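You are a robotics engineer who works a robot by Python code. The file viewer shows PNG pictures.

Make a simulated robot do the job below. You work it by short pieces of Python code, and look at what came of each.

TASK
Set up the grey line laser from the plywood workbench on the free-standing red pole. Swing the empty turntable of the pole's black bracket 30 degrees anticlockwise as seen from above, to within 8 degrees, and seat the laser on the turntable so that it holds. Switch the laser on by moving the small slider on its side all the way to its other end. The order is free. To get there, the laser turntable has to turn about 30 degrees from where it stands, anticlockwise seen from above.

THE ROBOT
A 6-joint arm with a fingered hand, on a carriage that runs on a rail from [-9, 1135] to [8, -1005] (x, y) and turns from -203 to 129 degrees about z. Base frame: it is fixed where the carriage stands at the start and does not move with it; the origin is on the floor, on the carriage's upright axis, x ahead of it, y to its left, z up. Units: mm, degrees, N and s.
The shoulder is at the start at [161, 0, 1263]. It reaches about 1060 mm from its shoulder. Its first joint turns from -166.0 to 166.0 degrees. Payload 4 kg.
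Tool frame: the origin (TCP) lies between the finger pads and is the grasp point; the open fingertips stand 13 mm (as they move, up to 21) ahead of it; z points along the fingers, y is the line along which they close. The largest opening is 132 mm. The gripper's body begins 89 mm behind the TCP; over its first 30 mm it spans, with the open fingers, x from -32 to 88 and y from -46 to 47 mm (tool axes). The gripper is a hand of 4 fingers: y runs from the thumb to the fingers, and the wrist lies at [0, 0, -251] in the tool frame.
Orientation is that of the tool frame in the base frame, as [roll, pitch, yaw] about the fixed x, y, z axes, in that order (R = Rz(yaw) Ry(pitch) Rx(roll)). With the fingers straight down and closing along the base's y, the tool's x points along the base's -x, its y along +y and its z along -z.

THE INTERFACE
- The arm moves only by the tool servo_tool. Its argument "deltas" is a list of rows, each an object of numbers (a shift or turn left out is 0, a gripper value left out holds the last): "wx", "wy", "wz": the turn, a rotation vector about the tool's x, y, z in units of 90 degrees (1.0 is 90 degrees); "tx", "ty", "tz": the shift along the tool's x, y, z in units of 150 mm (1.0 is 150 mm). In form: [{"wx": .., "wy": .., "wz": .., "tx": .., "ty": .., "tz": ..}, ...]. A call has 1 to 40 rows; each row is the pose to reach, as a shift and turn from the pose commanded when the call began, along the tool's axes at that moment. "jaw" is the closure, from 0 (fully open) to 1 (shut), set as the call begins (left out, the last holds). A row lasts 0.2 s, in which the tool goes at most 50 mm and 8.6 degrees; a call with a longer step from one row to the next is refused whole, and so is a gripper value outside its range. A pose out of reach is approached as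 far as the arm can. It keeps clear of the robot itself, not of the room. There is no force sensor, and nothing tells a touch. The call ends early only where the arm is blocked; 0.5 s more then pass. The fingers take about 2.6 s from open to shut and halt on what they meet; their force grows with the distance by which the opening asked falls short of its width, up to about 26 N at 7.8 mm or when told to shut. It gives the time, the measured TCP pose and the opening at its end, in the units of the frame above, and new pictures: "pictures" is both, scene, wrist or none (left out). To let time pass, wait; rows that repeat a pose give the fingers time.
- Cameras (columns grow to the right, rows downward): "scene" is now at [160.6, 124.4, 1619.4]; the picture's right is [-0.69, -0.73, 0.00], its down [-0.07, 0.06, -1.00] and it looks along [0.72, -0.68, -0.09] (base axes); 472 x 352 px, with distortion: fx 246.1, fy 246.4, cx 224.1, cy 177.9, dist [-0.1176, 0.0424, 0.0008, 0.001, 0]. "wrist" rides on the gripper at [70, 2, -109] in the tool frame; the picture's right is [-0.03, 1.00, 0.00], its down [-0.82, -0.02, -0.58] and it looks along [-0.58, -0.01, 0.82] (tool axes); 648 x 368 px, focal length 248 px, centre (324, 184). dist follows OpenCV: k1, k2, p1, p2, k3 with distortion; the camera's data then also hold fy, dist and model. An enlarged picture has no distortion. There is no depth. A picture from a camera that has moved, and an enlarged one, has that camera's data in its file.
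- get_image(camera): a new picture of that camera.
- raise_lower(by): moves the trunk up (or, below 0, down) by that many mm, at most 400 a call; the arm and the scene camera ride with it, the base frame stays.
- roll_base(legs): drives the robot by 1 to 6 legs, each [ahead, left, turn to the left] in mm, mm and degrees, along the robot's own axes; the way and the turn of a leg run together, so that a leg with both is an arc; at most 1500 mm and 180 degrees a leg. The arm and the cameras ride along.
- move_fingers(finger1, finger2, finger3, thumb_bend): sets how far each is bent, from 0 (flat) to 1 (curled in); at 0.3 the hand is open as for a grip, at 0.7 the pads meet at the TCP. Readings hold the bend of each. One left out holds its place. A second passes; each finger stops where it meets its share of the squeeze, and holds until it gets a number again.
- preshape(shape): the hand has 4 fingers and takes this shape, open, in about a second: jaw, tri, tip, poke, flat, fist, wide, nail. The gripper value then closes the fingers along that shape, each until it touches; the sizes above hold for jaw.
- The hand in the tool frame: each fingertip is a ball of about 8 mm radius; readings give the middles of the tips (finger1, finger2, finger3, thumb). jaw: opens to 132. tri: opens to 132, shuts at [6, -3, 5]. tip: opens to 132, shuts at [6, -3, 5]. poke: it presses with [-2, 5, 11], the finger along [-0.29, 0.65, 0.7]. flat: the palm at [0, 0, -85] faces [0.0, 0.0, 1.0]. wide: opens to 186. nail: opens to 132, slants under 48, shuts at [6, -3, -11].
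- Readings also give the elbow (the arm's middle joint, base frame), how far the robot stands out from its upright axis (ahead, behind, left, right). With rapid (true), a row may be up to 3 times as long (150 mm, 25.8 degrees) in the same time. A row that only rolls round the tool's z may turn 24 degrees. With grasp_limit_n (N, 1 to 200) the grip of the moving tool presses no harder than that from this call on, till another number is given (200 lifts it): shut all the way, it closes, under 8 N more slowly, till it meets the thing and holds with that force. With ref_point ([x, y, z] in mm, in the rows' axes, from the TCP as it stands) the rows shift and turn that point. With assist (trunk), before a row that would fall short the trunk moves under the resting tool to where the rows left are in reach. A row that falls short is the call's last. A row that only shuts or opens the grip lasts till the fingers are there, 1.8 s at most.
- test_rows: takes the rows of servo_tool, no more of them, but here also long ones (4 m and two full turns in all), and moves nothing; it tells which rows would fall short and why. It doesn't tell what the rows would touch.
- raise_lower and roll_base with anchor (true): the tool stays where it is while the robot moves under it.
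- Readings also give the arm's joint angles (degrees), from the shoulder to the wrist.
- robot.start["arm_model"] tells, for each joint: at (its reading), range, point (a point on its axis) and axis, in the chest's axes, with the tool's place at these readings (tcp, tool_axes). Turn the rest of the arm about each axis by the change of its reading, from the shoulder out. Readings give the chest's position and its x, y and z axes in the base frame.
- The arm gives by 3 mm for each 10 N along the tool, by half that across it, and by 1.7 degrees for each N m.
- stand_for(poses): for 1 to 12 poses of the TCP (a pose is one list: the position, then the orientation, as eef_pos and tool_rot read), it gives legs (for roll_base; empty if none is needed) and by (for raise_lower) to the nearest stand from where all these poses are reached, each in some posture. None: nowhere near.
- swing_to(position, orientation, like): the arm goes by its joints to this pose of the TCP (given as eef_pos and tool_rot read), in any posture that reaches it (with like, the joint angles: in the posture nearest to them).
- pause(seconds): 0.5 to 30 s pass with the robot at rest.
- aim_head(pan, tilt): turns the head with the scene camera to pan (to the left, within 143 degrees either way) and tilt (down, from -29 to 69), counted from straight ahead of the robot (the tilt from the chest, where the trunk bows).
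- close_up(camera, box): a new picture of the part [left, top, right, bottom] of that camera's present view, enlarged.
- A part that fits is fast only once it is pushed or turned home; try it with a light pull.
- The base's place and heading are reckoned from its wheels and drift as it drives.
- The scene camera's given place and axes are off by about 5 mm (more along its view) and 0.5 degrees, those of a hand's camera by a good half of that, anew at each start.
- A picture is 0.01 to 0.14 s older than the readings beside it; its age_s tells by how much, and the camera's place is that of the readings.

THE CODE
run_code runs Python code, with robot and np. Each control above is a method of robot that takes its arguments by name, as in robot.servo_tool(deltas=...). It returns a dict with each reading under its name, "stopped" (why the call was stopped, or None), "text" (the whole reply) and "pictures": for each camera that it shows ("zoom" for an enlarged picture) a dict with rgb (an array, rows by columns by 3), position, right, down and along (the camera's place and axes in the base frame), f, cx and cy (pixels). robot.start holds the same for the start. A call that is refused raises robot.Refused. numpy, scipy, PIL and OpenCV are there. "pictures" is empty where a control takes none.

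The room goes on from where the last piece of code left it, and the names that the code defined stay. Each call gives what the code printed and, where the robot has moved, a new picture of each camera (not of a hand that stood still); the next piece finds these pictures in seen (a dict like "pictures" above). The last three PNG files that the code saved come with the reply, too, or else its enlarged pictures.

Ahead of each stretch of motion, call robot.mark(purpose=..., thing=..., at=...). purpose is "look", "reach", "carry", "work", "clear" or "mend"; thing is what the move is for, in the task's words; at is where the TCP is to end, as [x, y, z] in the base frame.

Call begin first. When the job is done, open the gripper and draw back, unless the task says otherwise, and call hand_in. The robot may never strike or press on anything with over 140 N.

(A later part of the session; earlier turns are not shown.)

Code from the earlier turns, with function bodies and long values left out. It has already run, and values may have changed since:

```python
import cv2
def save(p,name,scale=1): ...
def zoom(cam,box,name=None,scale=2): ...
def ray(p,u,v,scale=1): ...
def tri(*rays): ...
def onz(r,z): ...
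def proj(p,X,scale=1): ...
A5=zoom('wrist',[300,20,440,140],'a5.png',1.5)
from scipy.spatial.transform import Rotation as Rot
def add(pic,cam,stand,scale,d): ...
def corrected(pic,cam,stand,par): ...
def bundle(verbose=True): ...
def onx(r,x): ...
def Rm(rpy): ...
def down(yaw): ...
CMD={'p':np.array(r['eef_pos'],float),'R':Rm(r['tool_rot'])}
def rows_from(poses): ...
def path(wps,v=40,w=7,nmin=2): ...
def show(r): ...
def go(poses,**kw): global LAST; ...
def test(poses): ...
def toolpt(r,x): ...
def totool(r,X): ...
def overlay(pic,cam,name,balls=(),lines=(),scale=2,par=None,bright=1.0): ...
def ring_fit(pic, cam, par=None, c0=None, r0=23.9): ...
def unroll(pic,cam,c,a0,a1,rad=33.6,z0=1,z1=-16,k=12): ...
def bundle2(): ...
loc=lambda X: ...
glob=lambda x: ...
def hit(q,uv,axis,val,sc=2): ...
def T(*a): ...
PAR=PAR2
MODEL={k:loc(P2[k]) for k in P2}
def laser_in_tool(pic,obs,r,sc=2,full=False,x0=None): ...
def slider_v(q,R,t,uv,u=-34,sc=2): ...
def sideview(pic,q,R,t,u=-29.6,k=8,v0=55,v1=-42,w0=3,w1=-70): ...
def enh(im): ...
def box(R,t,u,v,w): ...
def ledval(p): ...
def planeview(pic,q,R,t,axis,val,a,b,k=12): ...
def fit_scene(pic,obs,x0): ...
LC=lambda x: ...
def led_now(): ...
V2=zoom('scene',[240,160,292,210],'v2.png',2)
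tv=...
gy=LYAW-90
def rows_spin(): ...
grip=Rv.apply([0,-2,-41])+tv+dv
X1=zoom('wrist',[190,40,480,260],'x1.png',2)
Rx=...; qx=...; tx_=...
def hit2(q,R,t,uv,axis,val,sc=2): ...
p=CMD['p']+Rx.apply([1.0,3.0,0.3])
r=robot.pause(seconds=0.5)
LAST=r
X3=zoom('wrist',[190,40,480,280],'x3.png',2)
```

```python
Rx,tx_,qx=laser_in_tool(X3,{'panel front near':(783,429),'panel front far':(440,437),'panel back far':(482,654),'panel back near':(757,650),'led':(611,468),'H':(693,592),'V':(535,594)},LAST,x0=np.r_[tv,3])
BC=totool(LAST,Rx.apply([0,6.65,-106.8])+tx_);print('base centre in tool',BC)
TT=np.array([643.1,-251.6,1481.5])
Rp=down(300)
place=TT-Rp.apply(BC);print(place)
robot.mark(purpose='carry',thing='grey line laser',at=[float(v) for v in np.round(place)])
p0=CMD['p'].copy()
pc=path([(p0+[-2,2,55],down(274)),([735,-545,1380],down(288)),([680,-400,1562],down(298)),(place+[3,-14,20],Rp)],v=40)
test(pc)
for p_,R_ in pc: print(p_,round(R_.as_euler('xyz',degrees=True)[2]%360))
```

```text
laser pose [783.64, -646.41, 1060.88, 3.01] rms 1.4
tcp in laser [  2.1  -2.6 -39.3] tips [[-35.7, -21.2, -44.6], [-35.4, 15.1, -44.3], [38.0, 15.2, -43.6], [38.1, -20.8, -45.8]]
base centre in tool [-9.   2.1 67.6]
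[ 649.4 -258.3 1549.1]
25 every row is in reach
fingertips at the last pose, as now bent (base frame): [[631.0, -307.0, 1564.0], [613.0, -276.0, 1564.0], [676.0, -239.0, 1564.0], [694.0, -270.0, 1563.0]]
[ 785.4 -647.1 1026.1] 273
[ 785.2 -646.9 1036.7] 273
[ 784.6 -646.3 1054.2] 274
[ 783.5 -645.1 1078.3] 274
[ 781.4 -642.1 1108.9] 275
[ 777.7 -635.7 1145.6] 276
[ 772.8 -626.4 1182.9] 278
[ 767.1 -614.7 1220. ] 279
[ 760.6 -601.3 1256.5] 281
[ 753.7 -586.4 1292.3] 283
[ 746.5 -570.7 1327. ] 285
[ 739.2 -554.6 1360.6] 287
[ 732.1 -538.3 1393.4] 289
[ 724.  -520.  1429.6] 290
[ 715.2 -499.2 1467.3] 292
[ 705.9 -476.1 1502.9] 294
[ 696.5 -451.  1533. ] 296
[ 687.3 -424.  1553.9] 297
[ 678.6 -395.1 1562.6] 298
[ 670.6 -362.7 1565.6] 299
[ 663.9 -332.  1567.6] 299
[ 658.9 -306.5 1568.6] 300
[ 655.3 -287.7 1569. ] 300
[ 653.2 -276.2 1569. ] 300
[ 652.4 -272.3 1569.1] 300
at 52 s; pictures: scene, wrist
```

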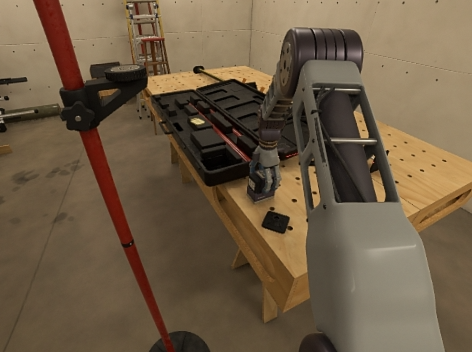

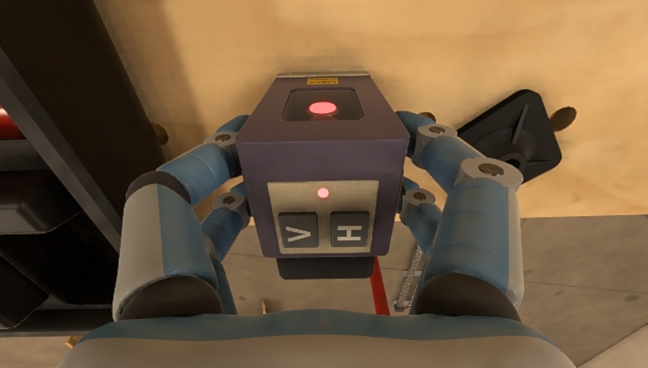

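```python
pc=path([(p0+[-2,2,55],down(274)),([735,-545,1380],down(288)),([688,-425,1548],down(297)),([668,-352,1570],Rp)],v=40)
r=go(pc)
r=robot.aim_head(pan=-3,tilt=8);show(r);LAST=r
Y1=zoom('wrist',[190,40,480,280],'y1.png',2)
Y2=zoom('scene',[165,110,335,245],'y2.png',2)
```

```text
{'clock': 56.7, 'eef_pos': [668.4, -352.6, 1570.9], 'tool_rot': [179.9, -0.1, -60.1], 'opening': 55.3, 'bend': [0.53, 0.53, 0.54, 0.53], 'fingertips': [[18.3, 35.9, 4.9], [-18.1, 35.1, 4.9], [-17.8, -35.9, 4.4], [19.0, -34.9, 5.2]], 'joint angles': [-5.1, 17.7, 0.0, 52.1, -0.2, 110.2, 155.2], 'trunk travel left (down, up)': [-577.0, 51.0], 'stopped': None}
cmd [ 668. -352. 1570.] [180.   0. -60.]
{'clock': 58.0, 'eef_pos': [668.7, -352.8, 1570.7], 'tool_rot': [179.9, -0.1, -60.1], 'opening': 55.3, 'bend': [0.53, 0.53, 0.54, 0.53], 'fingertips': [[18.3, 35.9, 4.9], [-18.1, 35.1, 4.9], [-17.8, -35.9, 4.4], [19.0, -34.9, 5.2]], 'joint angles': [-5.0, 17.8, 0.0, 52.1, -0.1, 110.2, 155.1], 'trunk travel left (down, up)': [-577.0, 51.0], 'stopped': None}
at 58 s; pictures: scene, wrist, y1.png, y2.png
```

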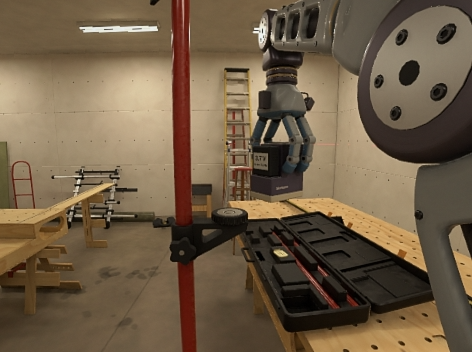

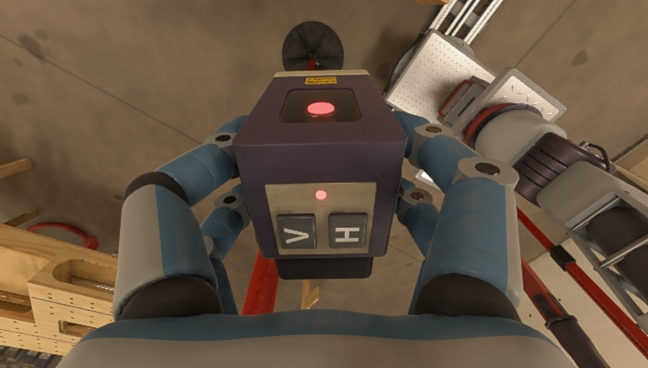

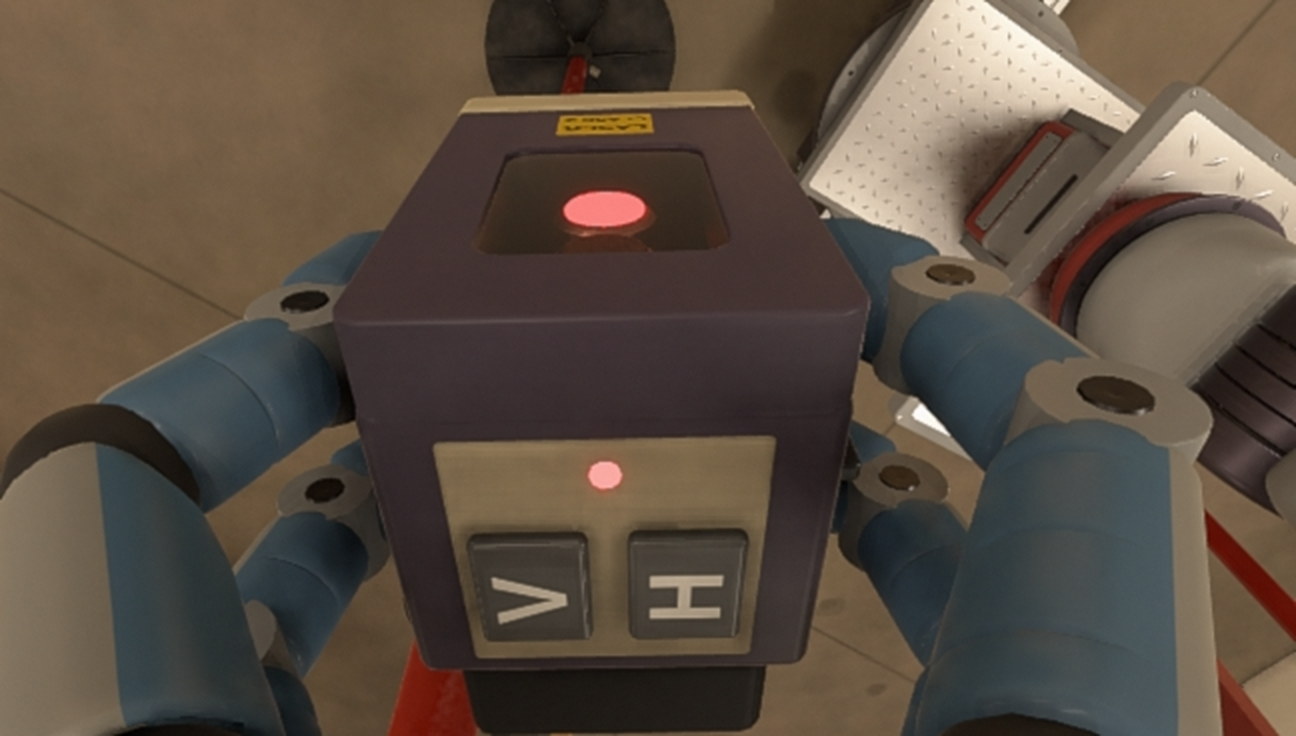

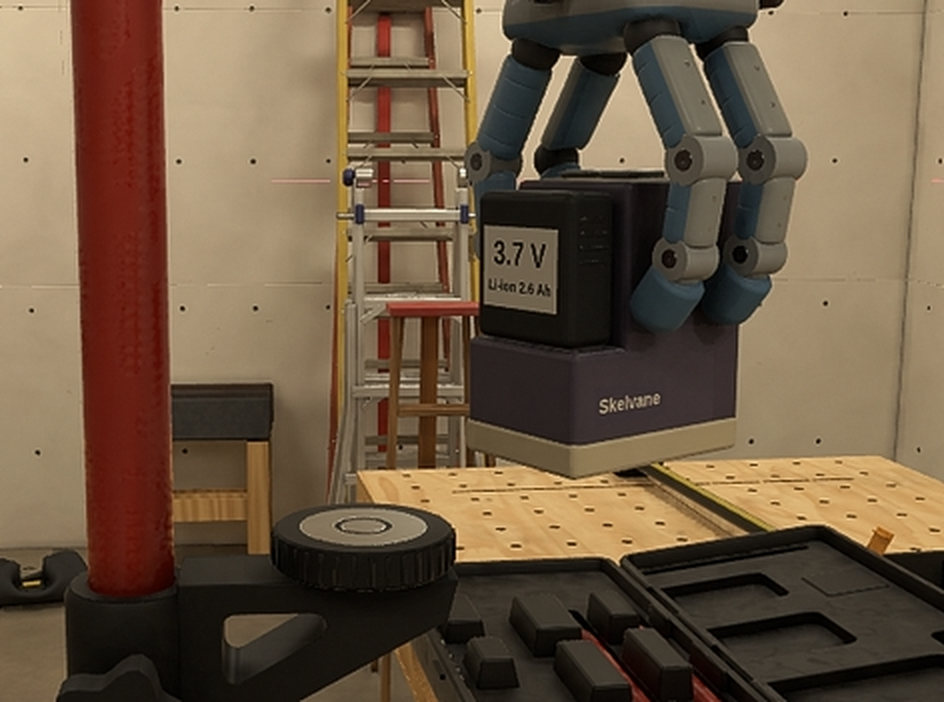

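```python
Y3=zoom('scene',[240,135,320,210],'y3.png',2)
Y4=zoom('scene',[202,196,258,238])
x0=np.r_[toolpt(LAST,[-2.6,2,-39.3]),30]
MODEL['label']=None
qx3=qx
MODEL['label']=hit2(qx3,Rx,tx_,(610,126),1,-36.5);MODEL['baseL']=hit2(qx3,Rx,tx_,(469,116),1,-36.0);MODEL['baseR']=hit2(qx3,Rx,tx_,(753,109),1,-36.0)
Ry,ty_,qy=laser_in_tool(Y1,{'panel front near':(777,435),'panel front far':(432,443),'panel back far':(476,658),'panel back near':(751,654),'led':(604,475),'H':(687,597),'V':(529,600),'label':(605,125),'baseL':(460,113),'baseR':(753,107)},LAST,x0=x0,full=True)
BC2=totool(LAST,Ry.apply([0,6.65,-106.8])+ty_);print('base centre in tool',BC2)
ring=[TT+[23.8*np.cos(a),23.8*np.sin(a),0] for a in np.linspace(0,2*np.pi,60)]
overlay(Y3,'s','y3o.png',[],box(Ry,ty_,(-30.5,30.5),(-36.7,50),(-94,-106.5))+box(Ry,ty_,(-29.6,29.4),(-36.5,25),(0,-61)))
overlay(Y4,'s','y4o.png',[],[ring])
print(ring_fit(Y4,'s'))
```

```text
laser pose [666.34, -351.69, 1609.61, 29.8, -0.64, -0.4] rms 1.68
tcp in laser [  1.5  -1.6 -38.9] tips [[-34.4, -19.9, -44.0], [-33.7, 16.5, -43.5], [37.3, 16.3, -43.2], [36.4, -20.5, -44.4]]
base centre in tool [-7.5  1.3 68. ]
(array([ 643.4, -250.8,   24.1]), array([ 639. , -250.5, 1482.8]), np.float64(0.18504429674357148))
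at 58 s; pictures: y3.png, y3o.png, y4o.png
```

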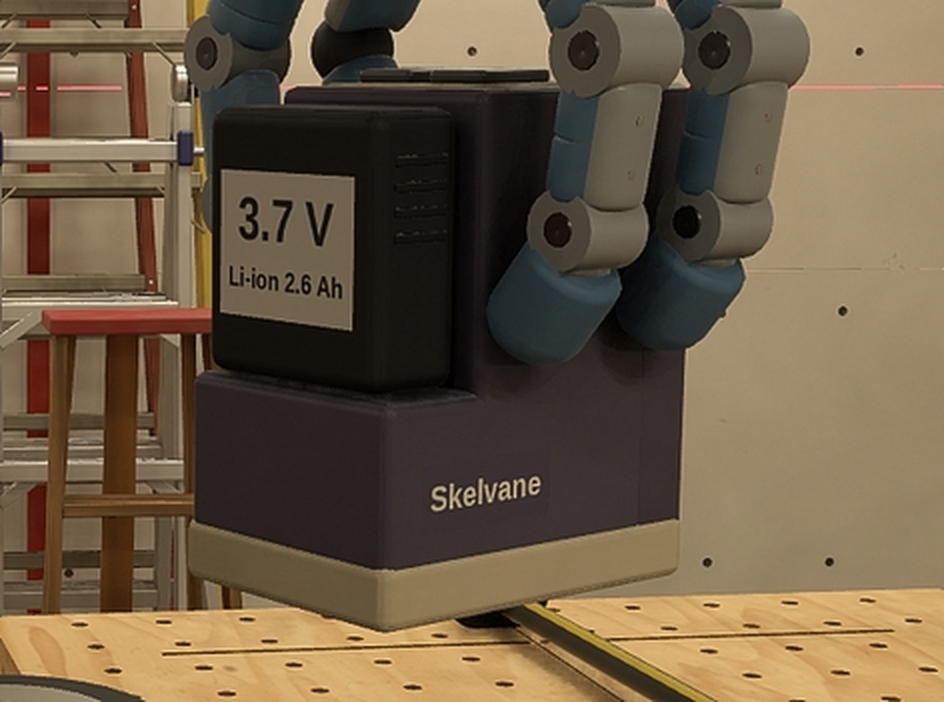

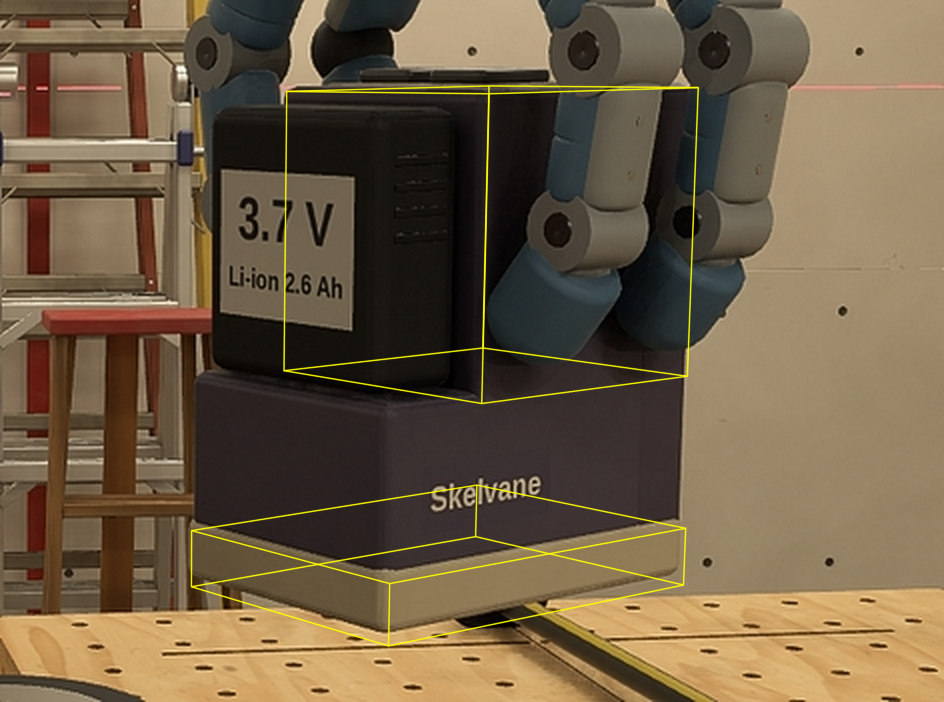

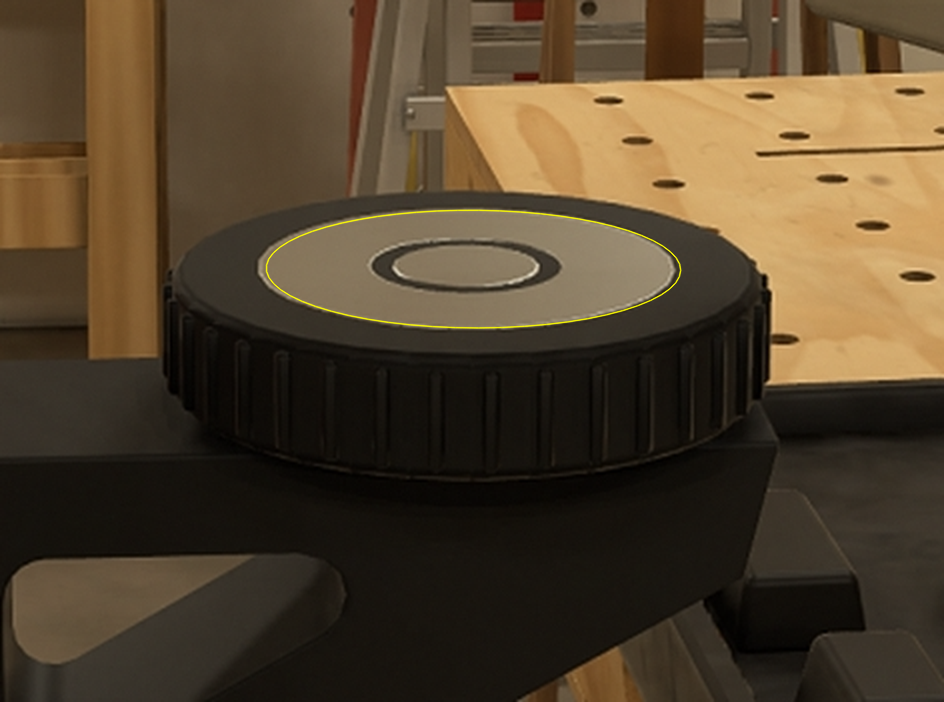

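```python
TT=np.array([643.2,-251.2,1481.5]);BC=np.array([-8,1.2,66.3])
place=TT-Rp.apply(BC);print(place)
r=go(path([(place+[1,-6,17],Rp),(place+[0,0,6],Rp)],v=20))
Z1=zoom('scene',[170,150,280,245],'z1.png',2)
Z2=zoom('wrist',[190,40,480,280],'z2.png',2)
```

```text
[ 648.2 -257.5 1547.8]
{'clock': 59.8, 'eef_pos': [648.5, -258.0, 1552.6], 'tool_rot': [179.9, -0.1, -60.1], 'opening': 55.3, 'bend': [0.53, 0.53, 0.54, 0.53], 'fingertips': [[18.3, 35.9, 4.9], [-18.1, 35.1, 4.9], [-17.8, -35.9, 4.4], [19.0, -34.9, 5.2]], 'joint angles': [-16.1, 16.1, 0.0, 57.5, -0.1, 106.5, 166.2], 'trunk travel left (down, up)': [-577.0, 51.0], 'stopped': None}
cmd [ 648.2 -257.5 1553.8] [180.   0. -60.]
at 60 s; pictures: scene, wrist, z1.png, z2.png
```

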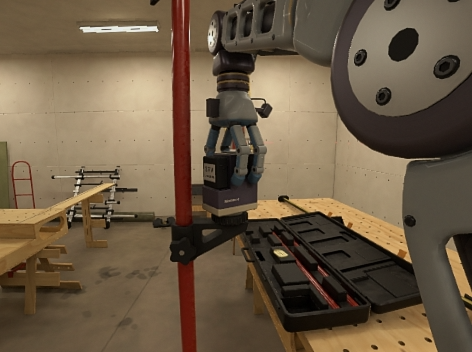

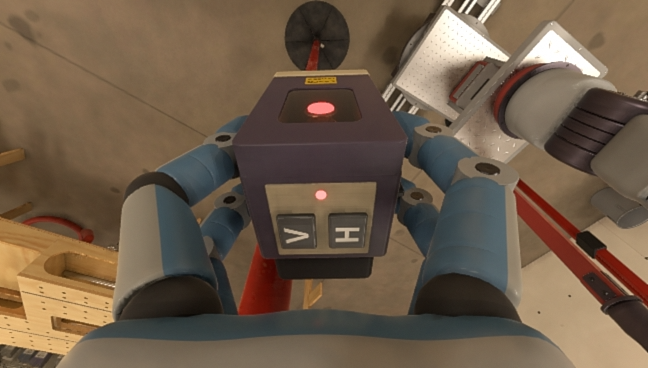

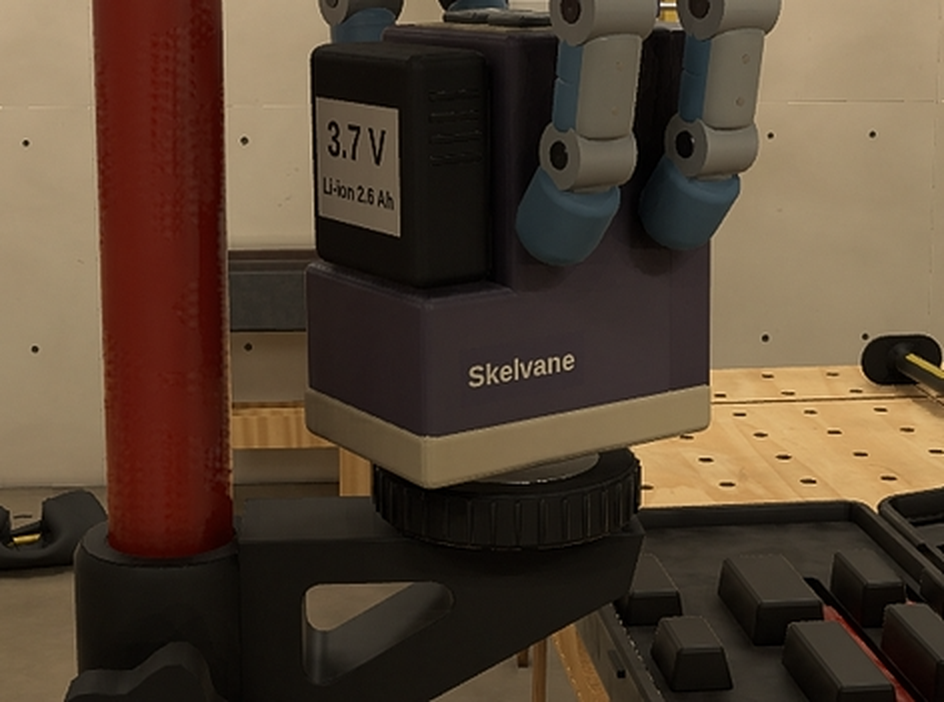

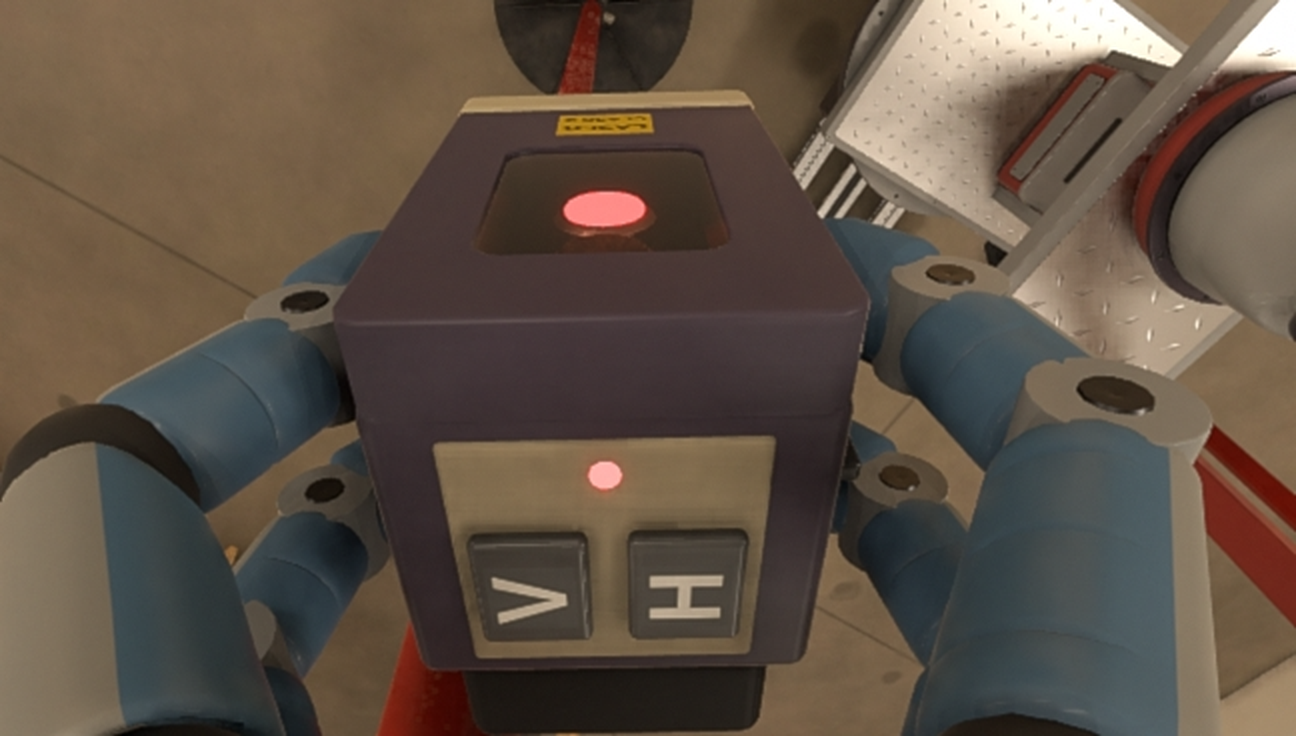

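```python
r=go(path([(place+[0,0,-2.0],Rp)],v=3))
Z3_=zoom('scene',[170,150,280,245],'z3.png',2)
Z4=zoom('wrist',[190,40,480,280],'z4.png',2)
Z5=zoom('scene',[198,194,262,242],'z5.png',2)
```

```text
{'clock': 61.1, 'eef_pos': [648.4, -258.3, 1547.0], 'tool_rot': [179.9, 0.1, -60.1], 'opening': 55.3, 'bend': [0.53, 0.53, 0.54, 0.53], 'fingertips': [[18.3, 35.9, 4.9], [-18.4, 35.3, 5.3], [-17.8, -35.9, 4.4], [18.1, -34.9, 4.2]], 'joint angles': [-16.1, 15.8, 0.0, 58.8, 0.0, 105.5, 166.2], 'trunk travel left (down, up)': [-577.0, 51.0], 'stopped': None}
cmd [ 648.2 -257.5 1545.8] [180.   0. -60.]
at 61 s; pictures: scene, wrist, z3.png, z4.png, z5.png
```

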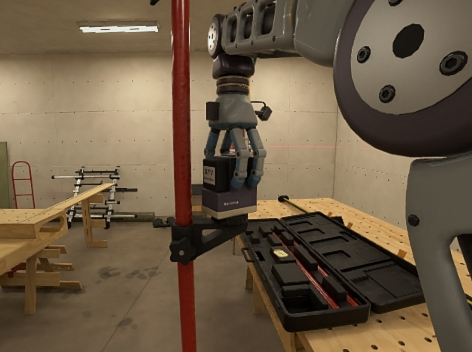

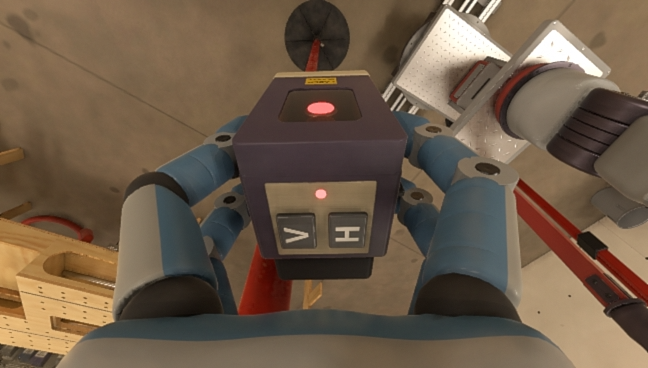

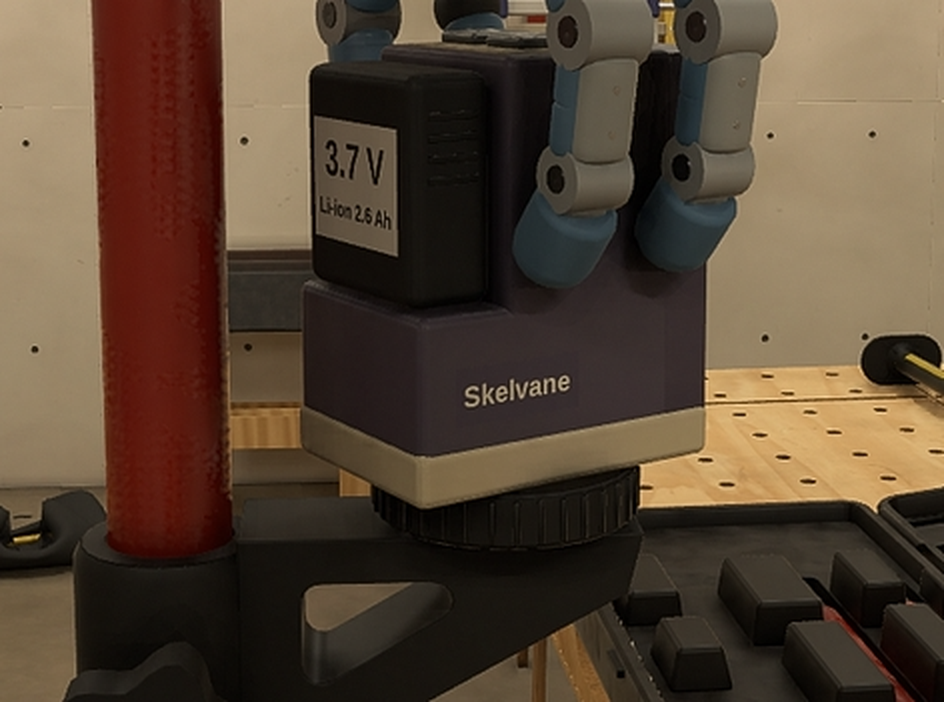

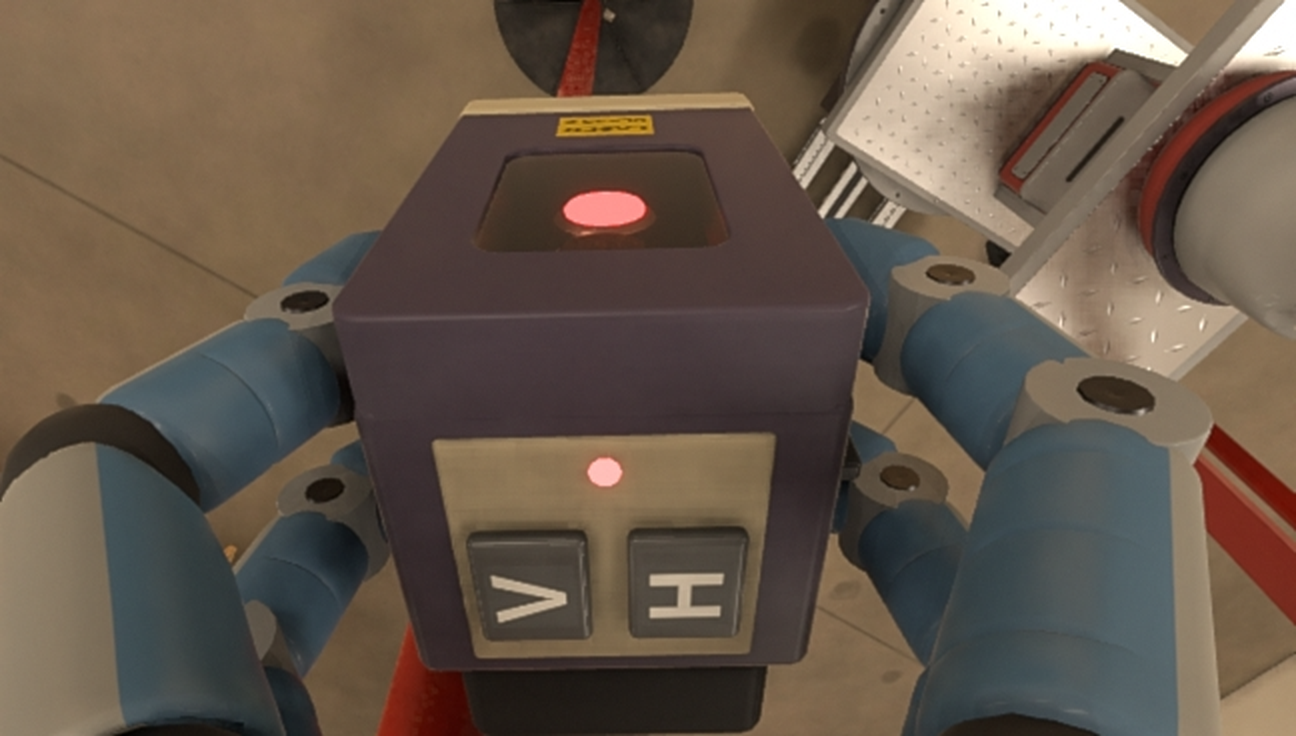

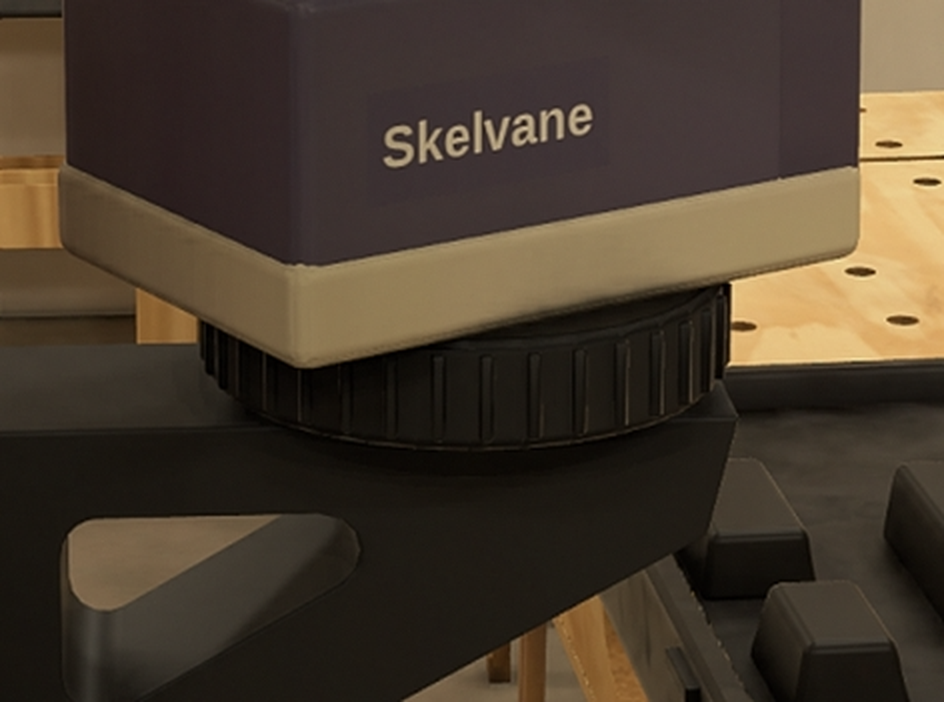

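```python
robot.mark(purpose='work',thing='grey line laser',at=[648,-257,1550])
r=go(path([(place+[0,0,2.6],Rp)],v=3))
Z6=zoom('scene',[198,194,262,242],'z6.png',2)
def shift(a,b,roi):
    x0,y0,x1,y1=roi;A=a['rgb'].astype(np.float32).mean(2);B=b['rgb'].astype(np.float32).mean(2)
    T_=A[y0:y1,x0:x1];m=cv2.matchTemplate(cv2.resize(B,None,fx=4,fy=4,interpolation=cv2.INTER_CUBIC),cv2.resize(T_,None,fx=4,fy=4,interpolation=cv2.INTER_CUBIC),cv2.TM_CCOEFF_NORMED)
    _,mx,_,l=cv2.minMaxLoc(m);return np.round((np.array(l)/4-[x0,y0])*480/a['f'],2).tolist(),round(mx,2)
print('laser mm',shift(Z5,Z6,(185,42,305,90)),'bracket mm',shift(Z5,Z6,(25,250,190,310)))
```

```text
{'clock': 61.9, 'eef_pos': [650.5, -257.2, 1549.8], 'tool_rot': [179.9, -0.1, -60.1], 'opening': 55.3, 'bend': [0.53, 0.53, 0.54, 0.53], 'fingertips': [[18.3, 35.9, 4.9], [-18.8, 34.9, 5.2], [-17.8, -35.9, 4.4], [18.9, -35.2, 5.4]], 'joint angles': [-16.1, 16.0, 0.0, 57.9, -0.1, 106.1, 166.2], 'trunk travel left (down, up)': [-577.0, 51.0], 'stopped': None}
cmd [ 648.2 -257.5 1550.4] [180.   0. -60.]
laser mm ([0.2, -3.51], 0.98) bracket mm ([0.27, -0.07], 1.0)
at 62 s; pictures: scene, wrist, z6.png
```

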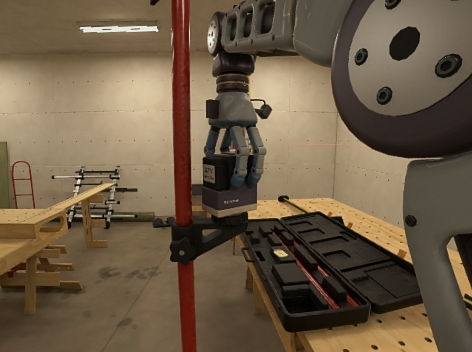

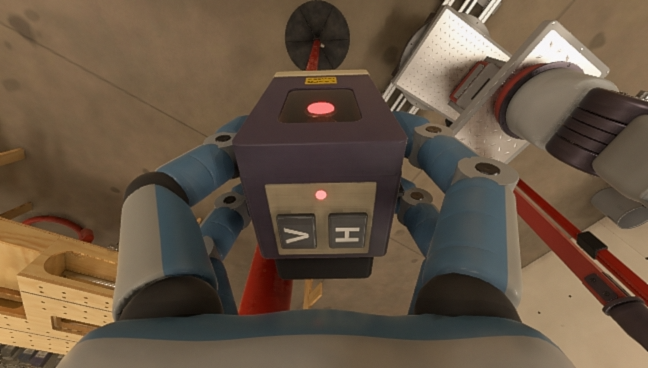

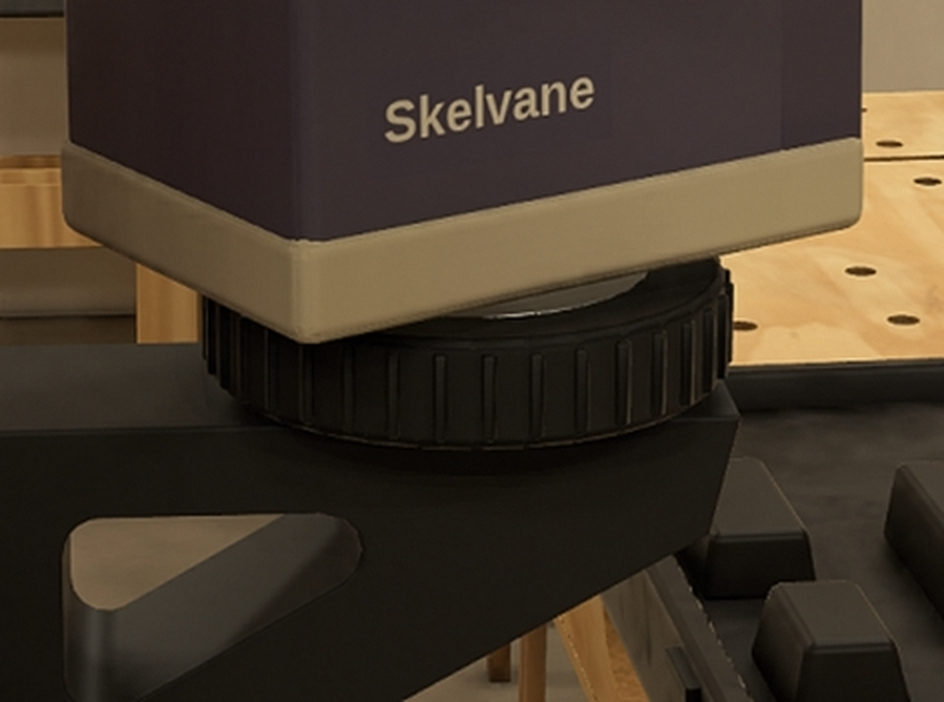

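```python
print('foot',[onz(ray(corrected(A5,'w',0,PAR),*uv,1.5),10) for uv in[(238,245),(505,232),(378,96),(368,383)]])
r=go(path([(place+[0,0,-5.8],Rp)],v=3))
Z7=zoom('scene',[198,194,262,242],'z7.png',2)
Z8=zoom('wrist',[190,40,480,280],'z8.png',2)
print('laser mm',shift(Z5,Z7,(185,42,305,90)),'bracket mm',shift(Z5,Z7,(25,250,190,310)))
```

```text
foot [array([ 630.2, -350.8,   10. ]), array([623.4,  24.9,  10. ]), array([ 452.2, -157.6,   10. ]), array([ 829.8, -163.2,   10. ])]
{'clock': 62.9, 'eef_pos': [649.2, -258.5, 1545.4], 'tool_rot': [-180.0, 0.0, -60.1], 'opening': 55.6, 'bend': [0.54, 0.54, 0.53, 0.53], 'fingertips': [[18.1, 34.3, 6.0], [-18.8, 34.9, 5.2], [-17.8, -35.9, 4.4], [19.6, -36.2, 5.2]], 'joint angles': [-15.9, 15.5, 0.0, 59.4, 0.1, 105.1, 166.1], 'trunk travel left (down, up)': [-577.0, 51.0], 'stopped': None}
cmd [ 648.2 -257.5 1542. ] [180.   0. -60.]
laser mm ([0.74, 0.34], 0.99) bracket mm ([0.13, 0.07], 1.0)
at 63 s; pictures: scene, wrist, z7.png, z8.png
```

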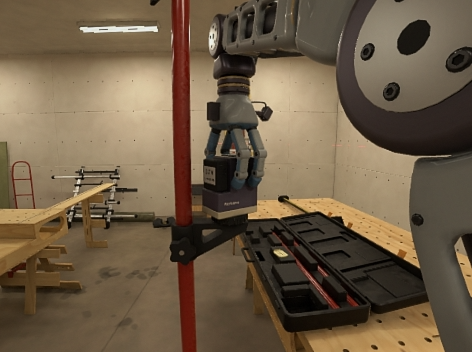

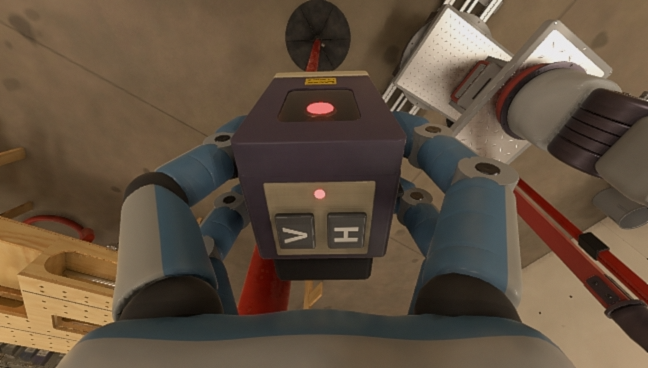

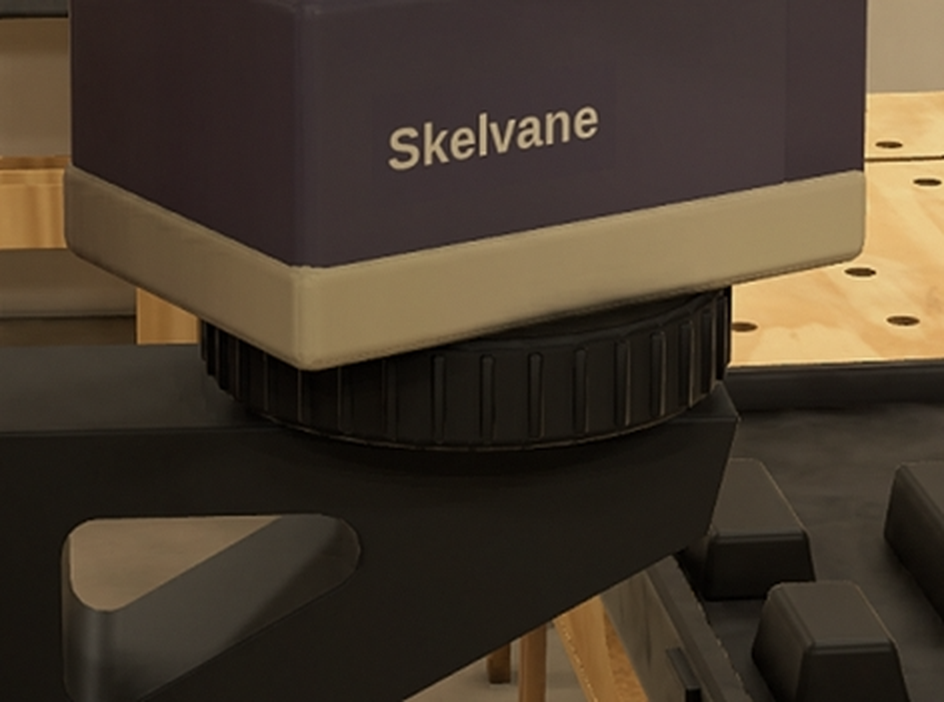

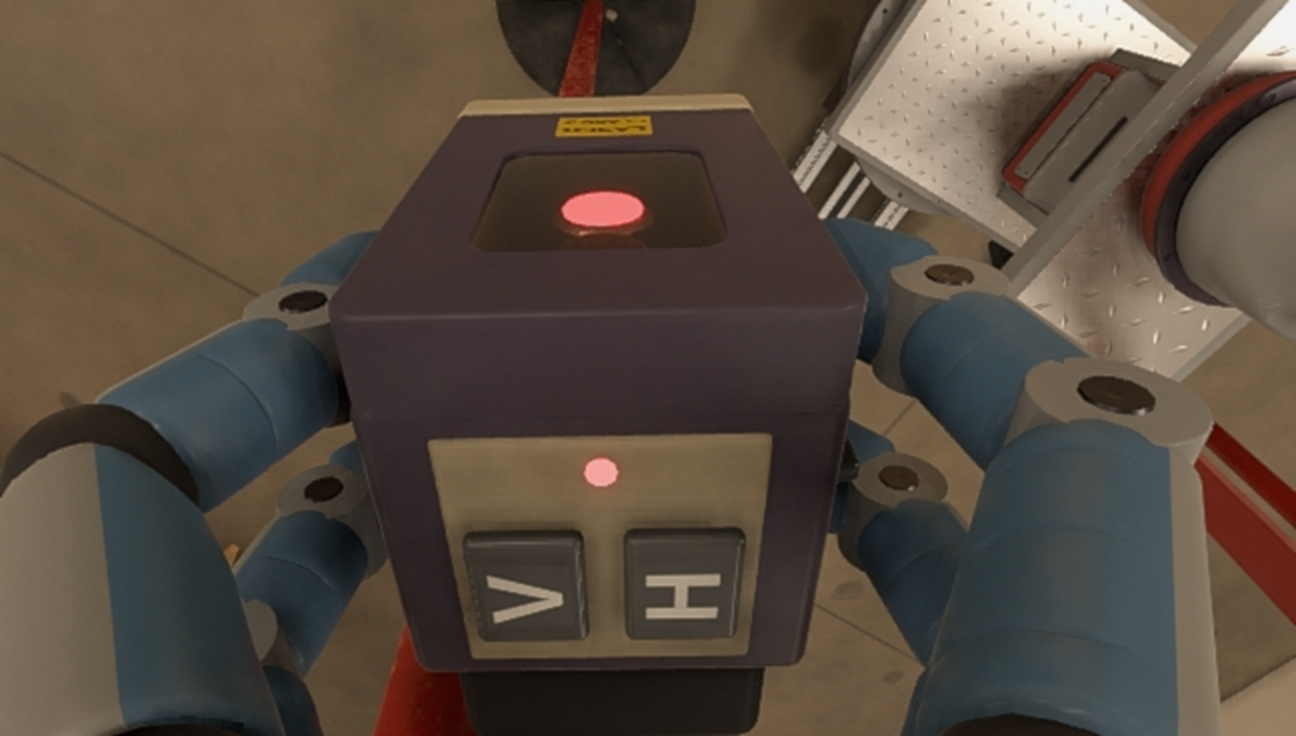

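```python
r=go(path([(place+[0,0,1.4],Rp)],v=3))
Z9=zoom('scene',[198,194,262,242],'z9.png',2)
print('laser mm',shift(Z7,Z9,(187,42,307,90)),'bracket mm',shift(Z7,Z9,(25,250,190,310)))
```

```text
{'clock': 63.9, 'eef_pos': [650.7, -257.8, 1549.1], 'tool_rot': [179.8, 0.0, -60.1], 'opening': 55.1, 'bend': [0.54, 0.54, 0.53, 0.53], 'fingertips': [[18.1, 34.3, 6.0], [-18.8, 34.9, 5.2], [-17.8, -35.9, 4.4], [19.6, -36.2, 5.2]], 'joint angles': [-16.0, 16.0, 0.0, 58.3, 0.0, 105.8, 166.2], 'trunk travel left (down, up)': [-577.0, 51.0], 'stopped': None}
cmd [ 648.2 -257.5 1549.2] [180.   0. -60.]
laser mm ([0.34, -2.02], 0.9) bracket mm ([0.2, -0.13], 1.0)
at 64 s; pictures: scene, wrist, z9.png
```

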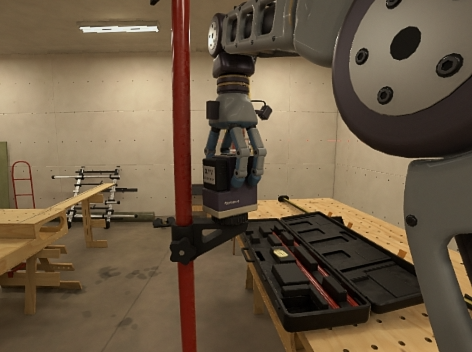

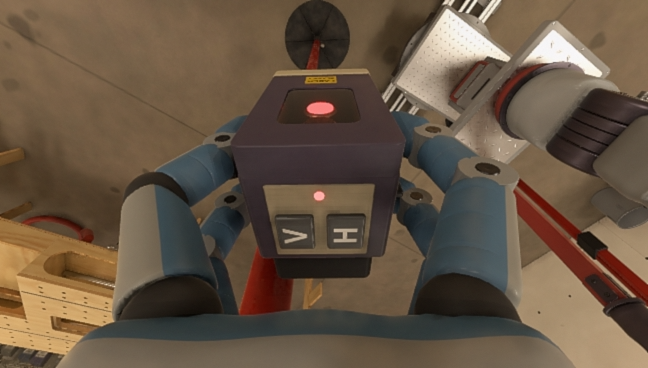

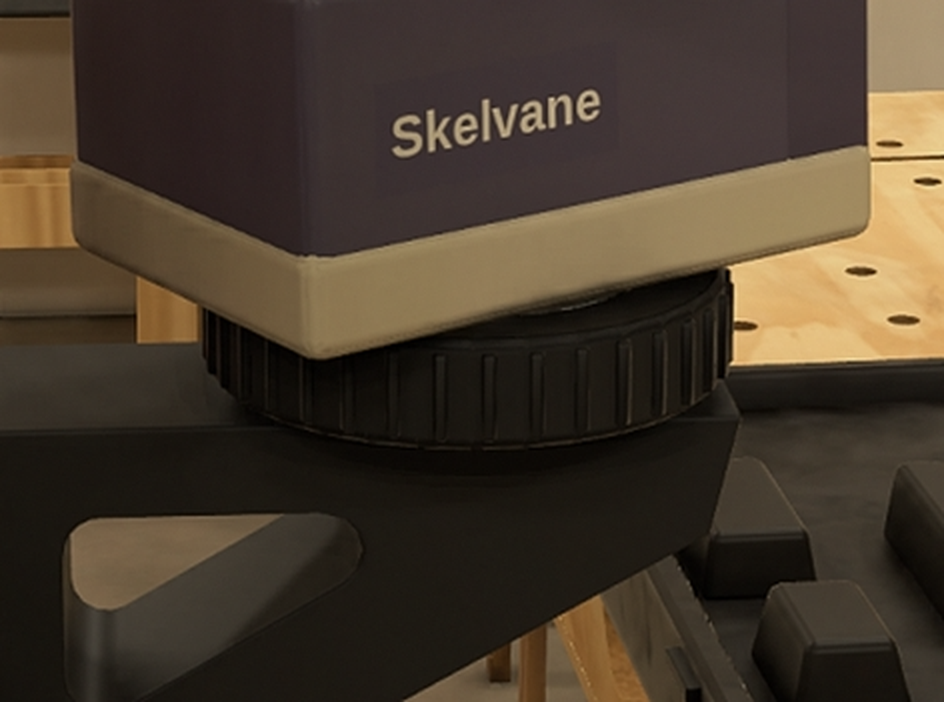

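```python
Z10=zoom('scene',[198,194,262,242],'z10.png',2)
Z11=zoom('wrist',[190,40,480,280],'z11.png',2)
print('laser mm',shift(Z7,Z10,(187,42,307,90)))
def px(a,b,roi):
    x0,y0,x1,y1=roi;A=a['rgb'].astype(np.float32).mean(2);B=b['rgb'].astype(np.float32).mean(2);m=10
    T_=A[y0:y1,x0:x1];S_=B[y0-m:y1+m,x0-m:x1+m]
    mm=cv2.matchTemplate(cv2.resize(S_,None,fx=8,fy=8,interpolation=cv2.INTER_CUBIC),cv2.resize(T_,None,fx=8,fy=8,interpolation=cv2.INTER_CUBIC),cv2.TM_CCOEFF_NORMED)
    _,mx,_,l=cv2.minMaxLoc(mm);return (np.array(l)/8-m).tolist()
for n,Zx in(('6mm above',Z2),('press1',Z4),('press2',Z8),('pull2',Z11)):
    print(n,'label',px(Y1,Zx,(272,52,332,73)),'led',px(Y1,Zx,(287,222,317,252)),'H',px(Y1,Zx,(318,280,368,315)))
for n,Zx in(('press1',Z5),('pull1',Z6),('pull2',Z9),('now',Z10)):
    print(n,'back far',px(Z7,Zx,(24,74,50,132)) if False else '', 'text',shift(Z7,Zx,(187,42,307,90)),'front',shift(Z7,Zx,(400,75,445,135)),'back',shift(Z7,Zx,(125,120,185,190)))
```

```text
laser mm ([0.34, -2.02], 0.9)
6mm above label [-0.125, 0.0] led [0.0, 0.0] H [0.0, 0.0]
press1 label [0.0, 0.875] led [-0.125, -1.375] H [0.0, -0.75]
press2 label [-0.375, 1.125] led [-2.0, -1.375] H [-1.625, -0.125]
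pull2 label [0.0, -1.125] led [-2.875, 1.75] H [-2.875, 1.125]
press1 back far  text ([-0.74, -0.34], 0.99) front ([-0.81, -0.34], 0.94) back ([-0.67, -0.27], 1.0)
pull1 back far  text ([-0.54, -3.85], 0.97) front ([-0.4, -4.39], 0.9) back ([-0.34, -3.58], 1.0)
pull2 back far  text ([0.34, -2.02], 0.9) front ([0.54, -3.24], 0.88) back ([0.74, -1.48], 0.99)
now back far  text ([0.34, -2.02], 0.9) front ([0.54, -3.24], 0.88) back ([0.74, -1.48], 0.99)
at 64 s; pictures: z10.png, z11.png
```

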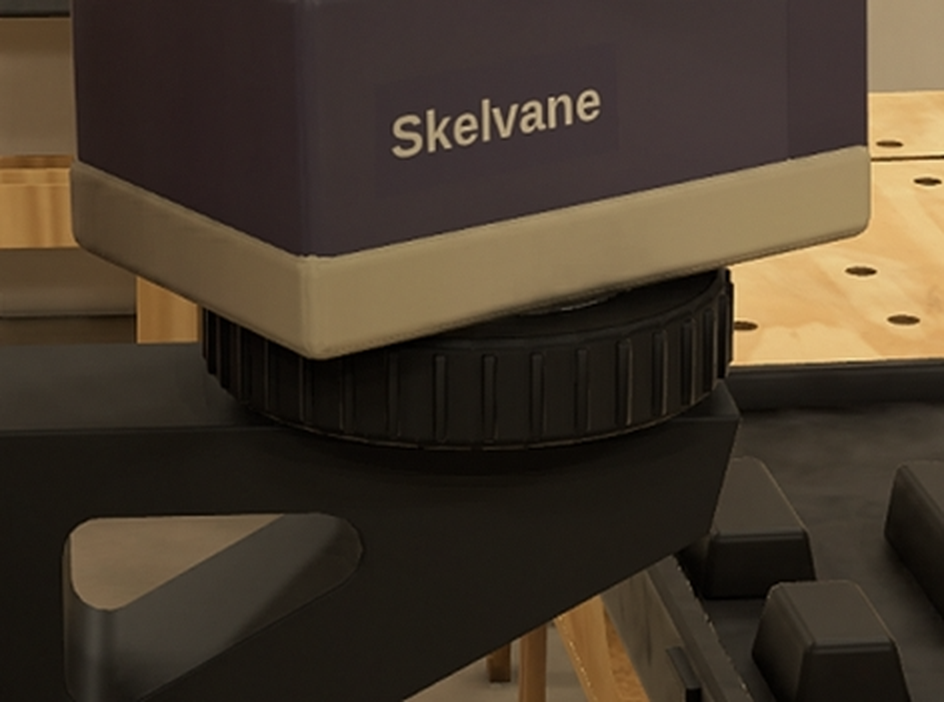

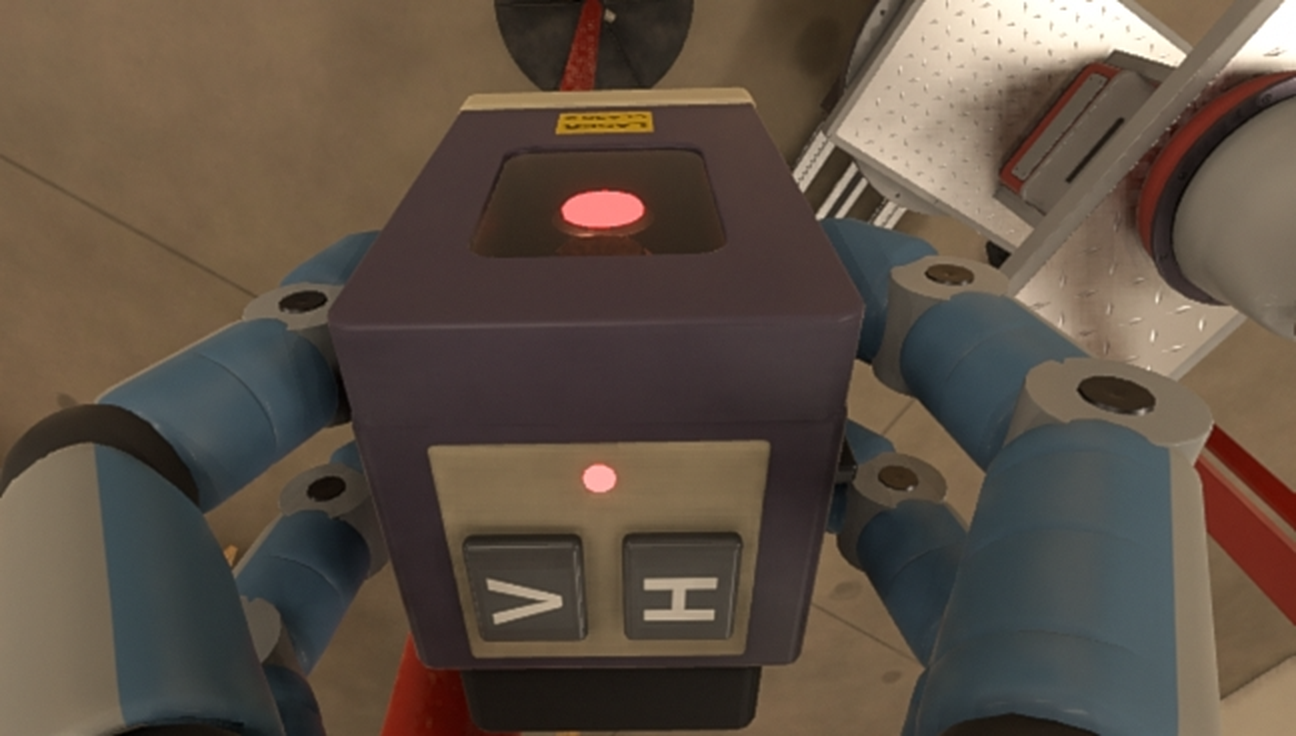

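```python
q7=corrected(Z7,'s',1,PAR);q4=corrected(Y4,'s',1,PAR)
xr=ring_fit(Y4,'s')[0];C0=np.array([xr[0],xr[1],TT[2]])
circ=lambda rad,z:[C0+[rad*np.cos(a),rad*np.sin(a),z] for a in np.linspace(0,2*np.pi,90)]
Rl=Rot.from_euler('z',30,degrees=True)
overlay(Z7,'s','o7.png',[],[circ(33.4,0),circ(33.4,-14)]+box(Rl,C0,(-30.5,30.5),(-43.5,43.5),(0,11.5)),bright=1.6)
# same base box on the bench picture, to check its size
overlay(V2,'s','ov.png',[],(lambda f:box(f[0],f[0].apply([0,6.65,-105.3])+f[1],(-30.5,30.5),(-43.5,43.5),(0,11.5)))(fit_scene(V2,{'led':(495,173),'H':(454,203),'V':(407,159),'panel back near':(419,254),'panel front near':(556,212),'panel front far':(466,129),'seam base':(543,512)},np.r_[tv,3])),bright=1.3)
```

```text
[785.25, -645.42, 1063.04, 3.08] 0.8159829490496441
at 64 s; pictures: o7.png, ov.png
```

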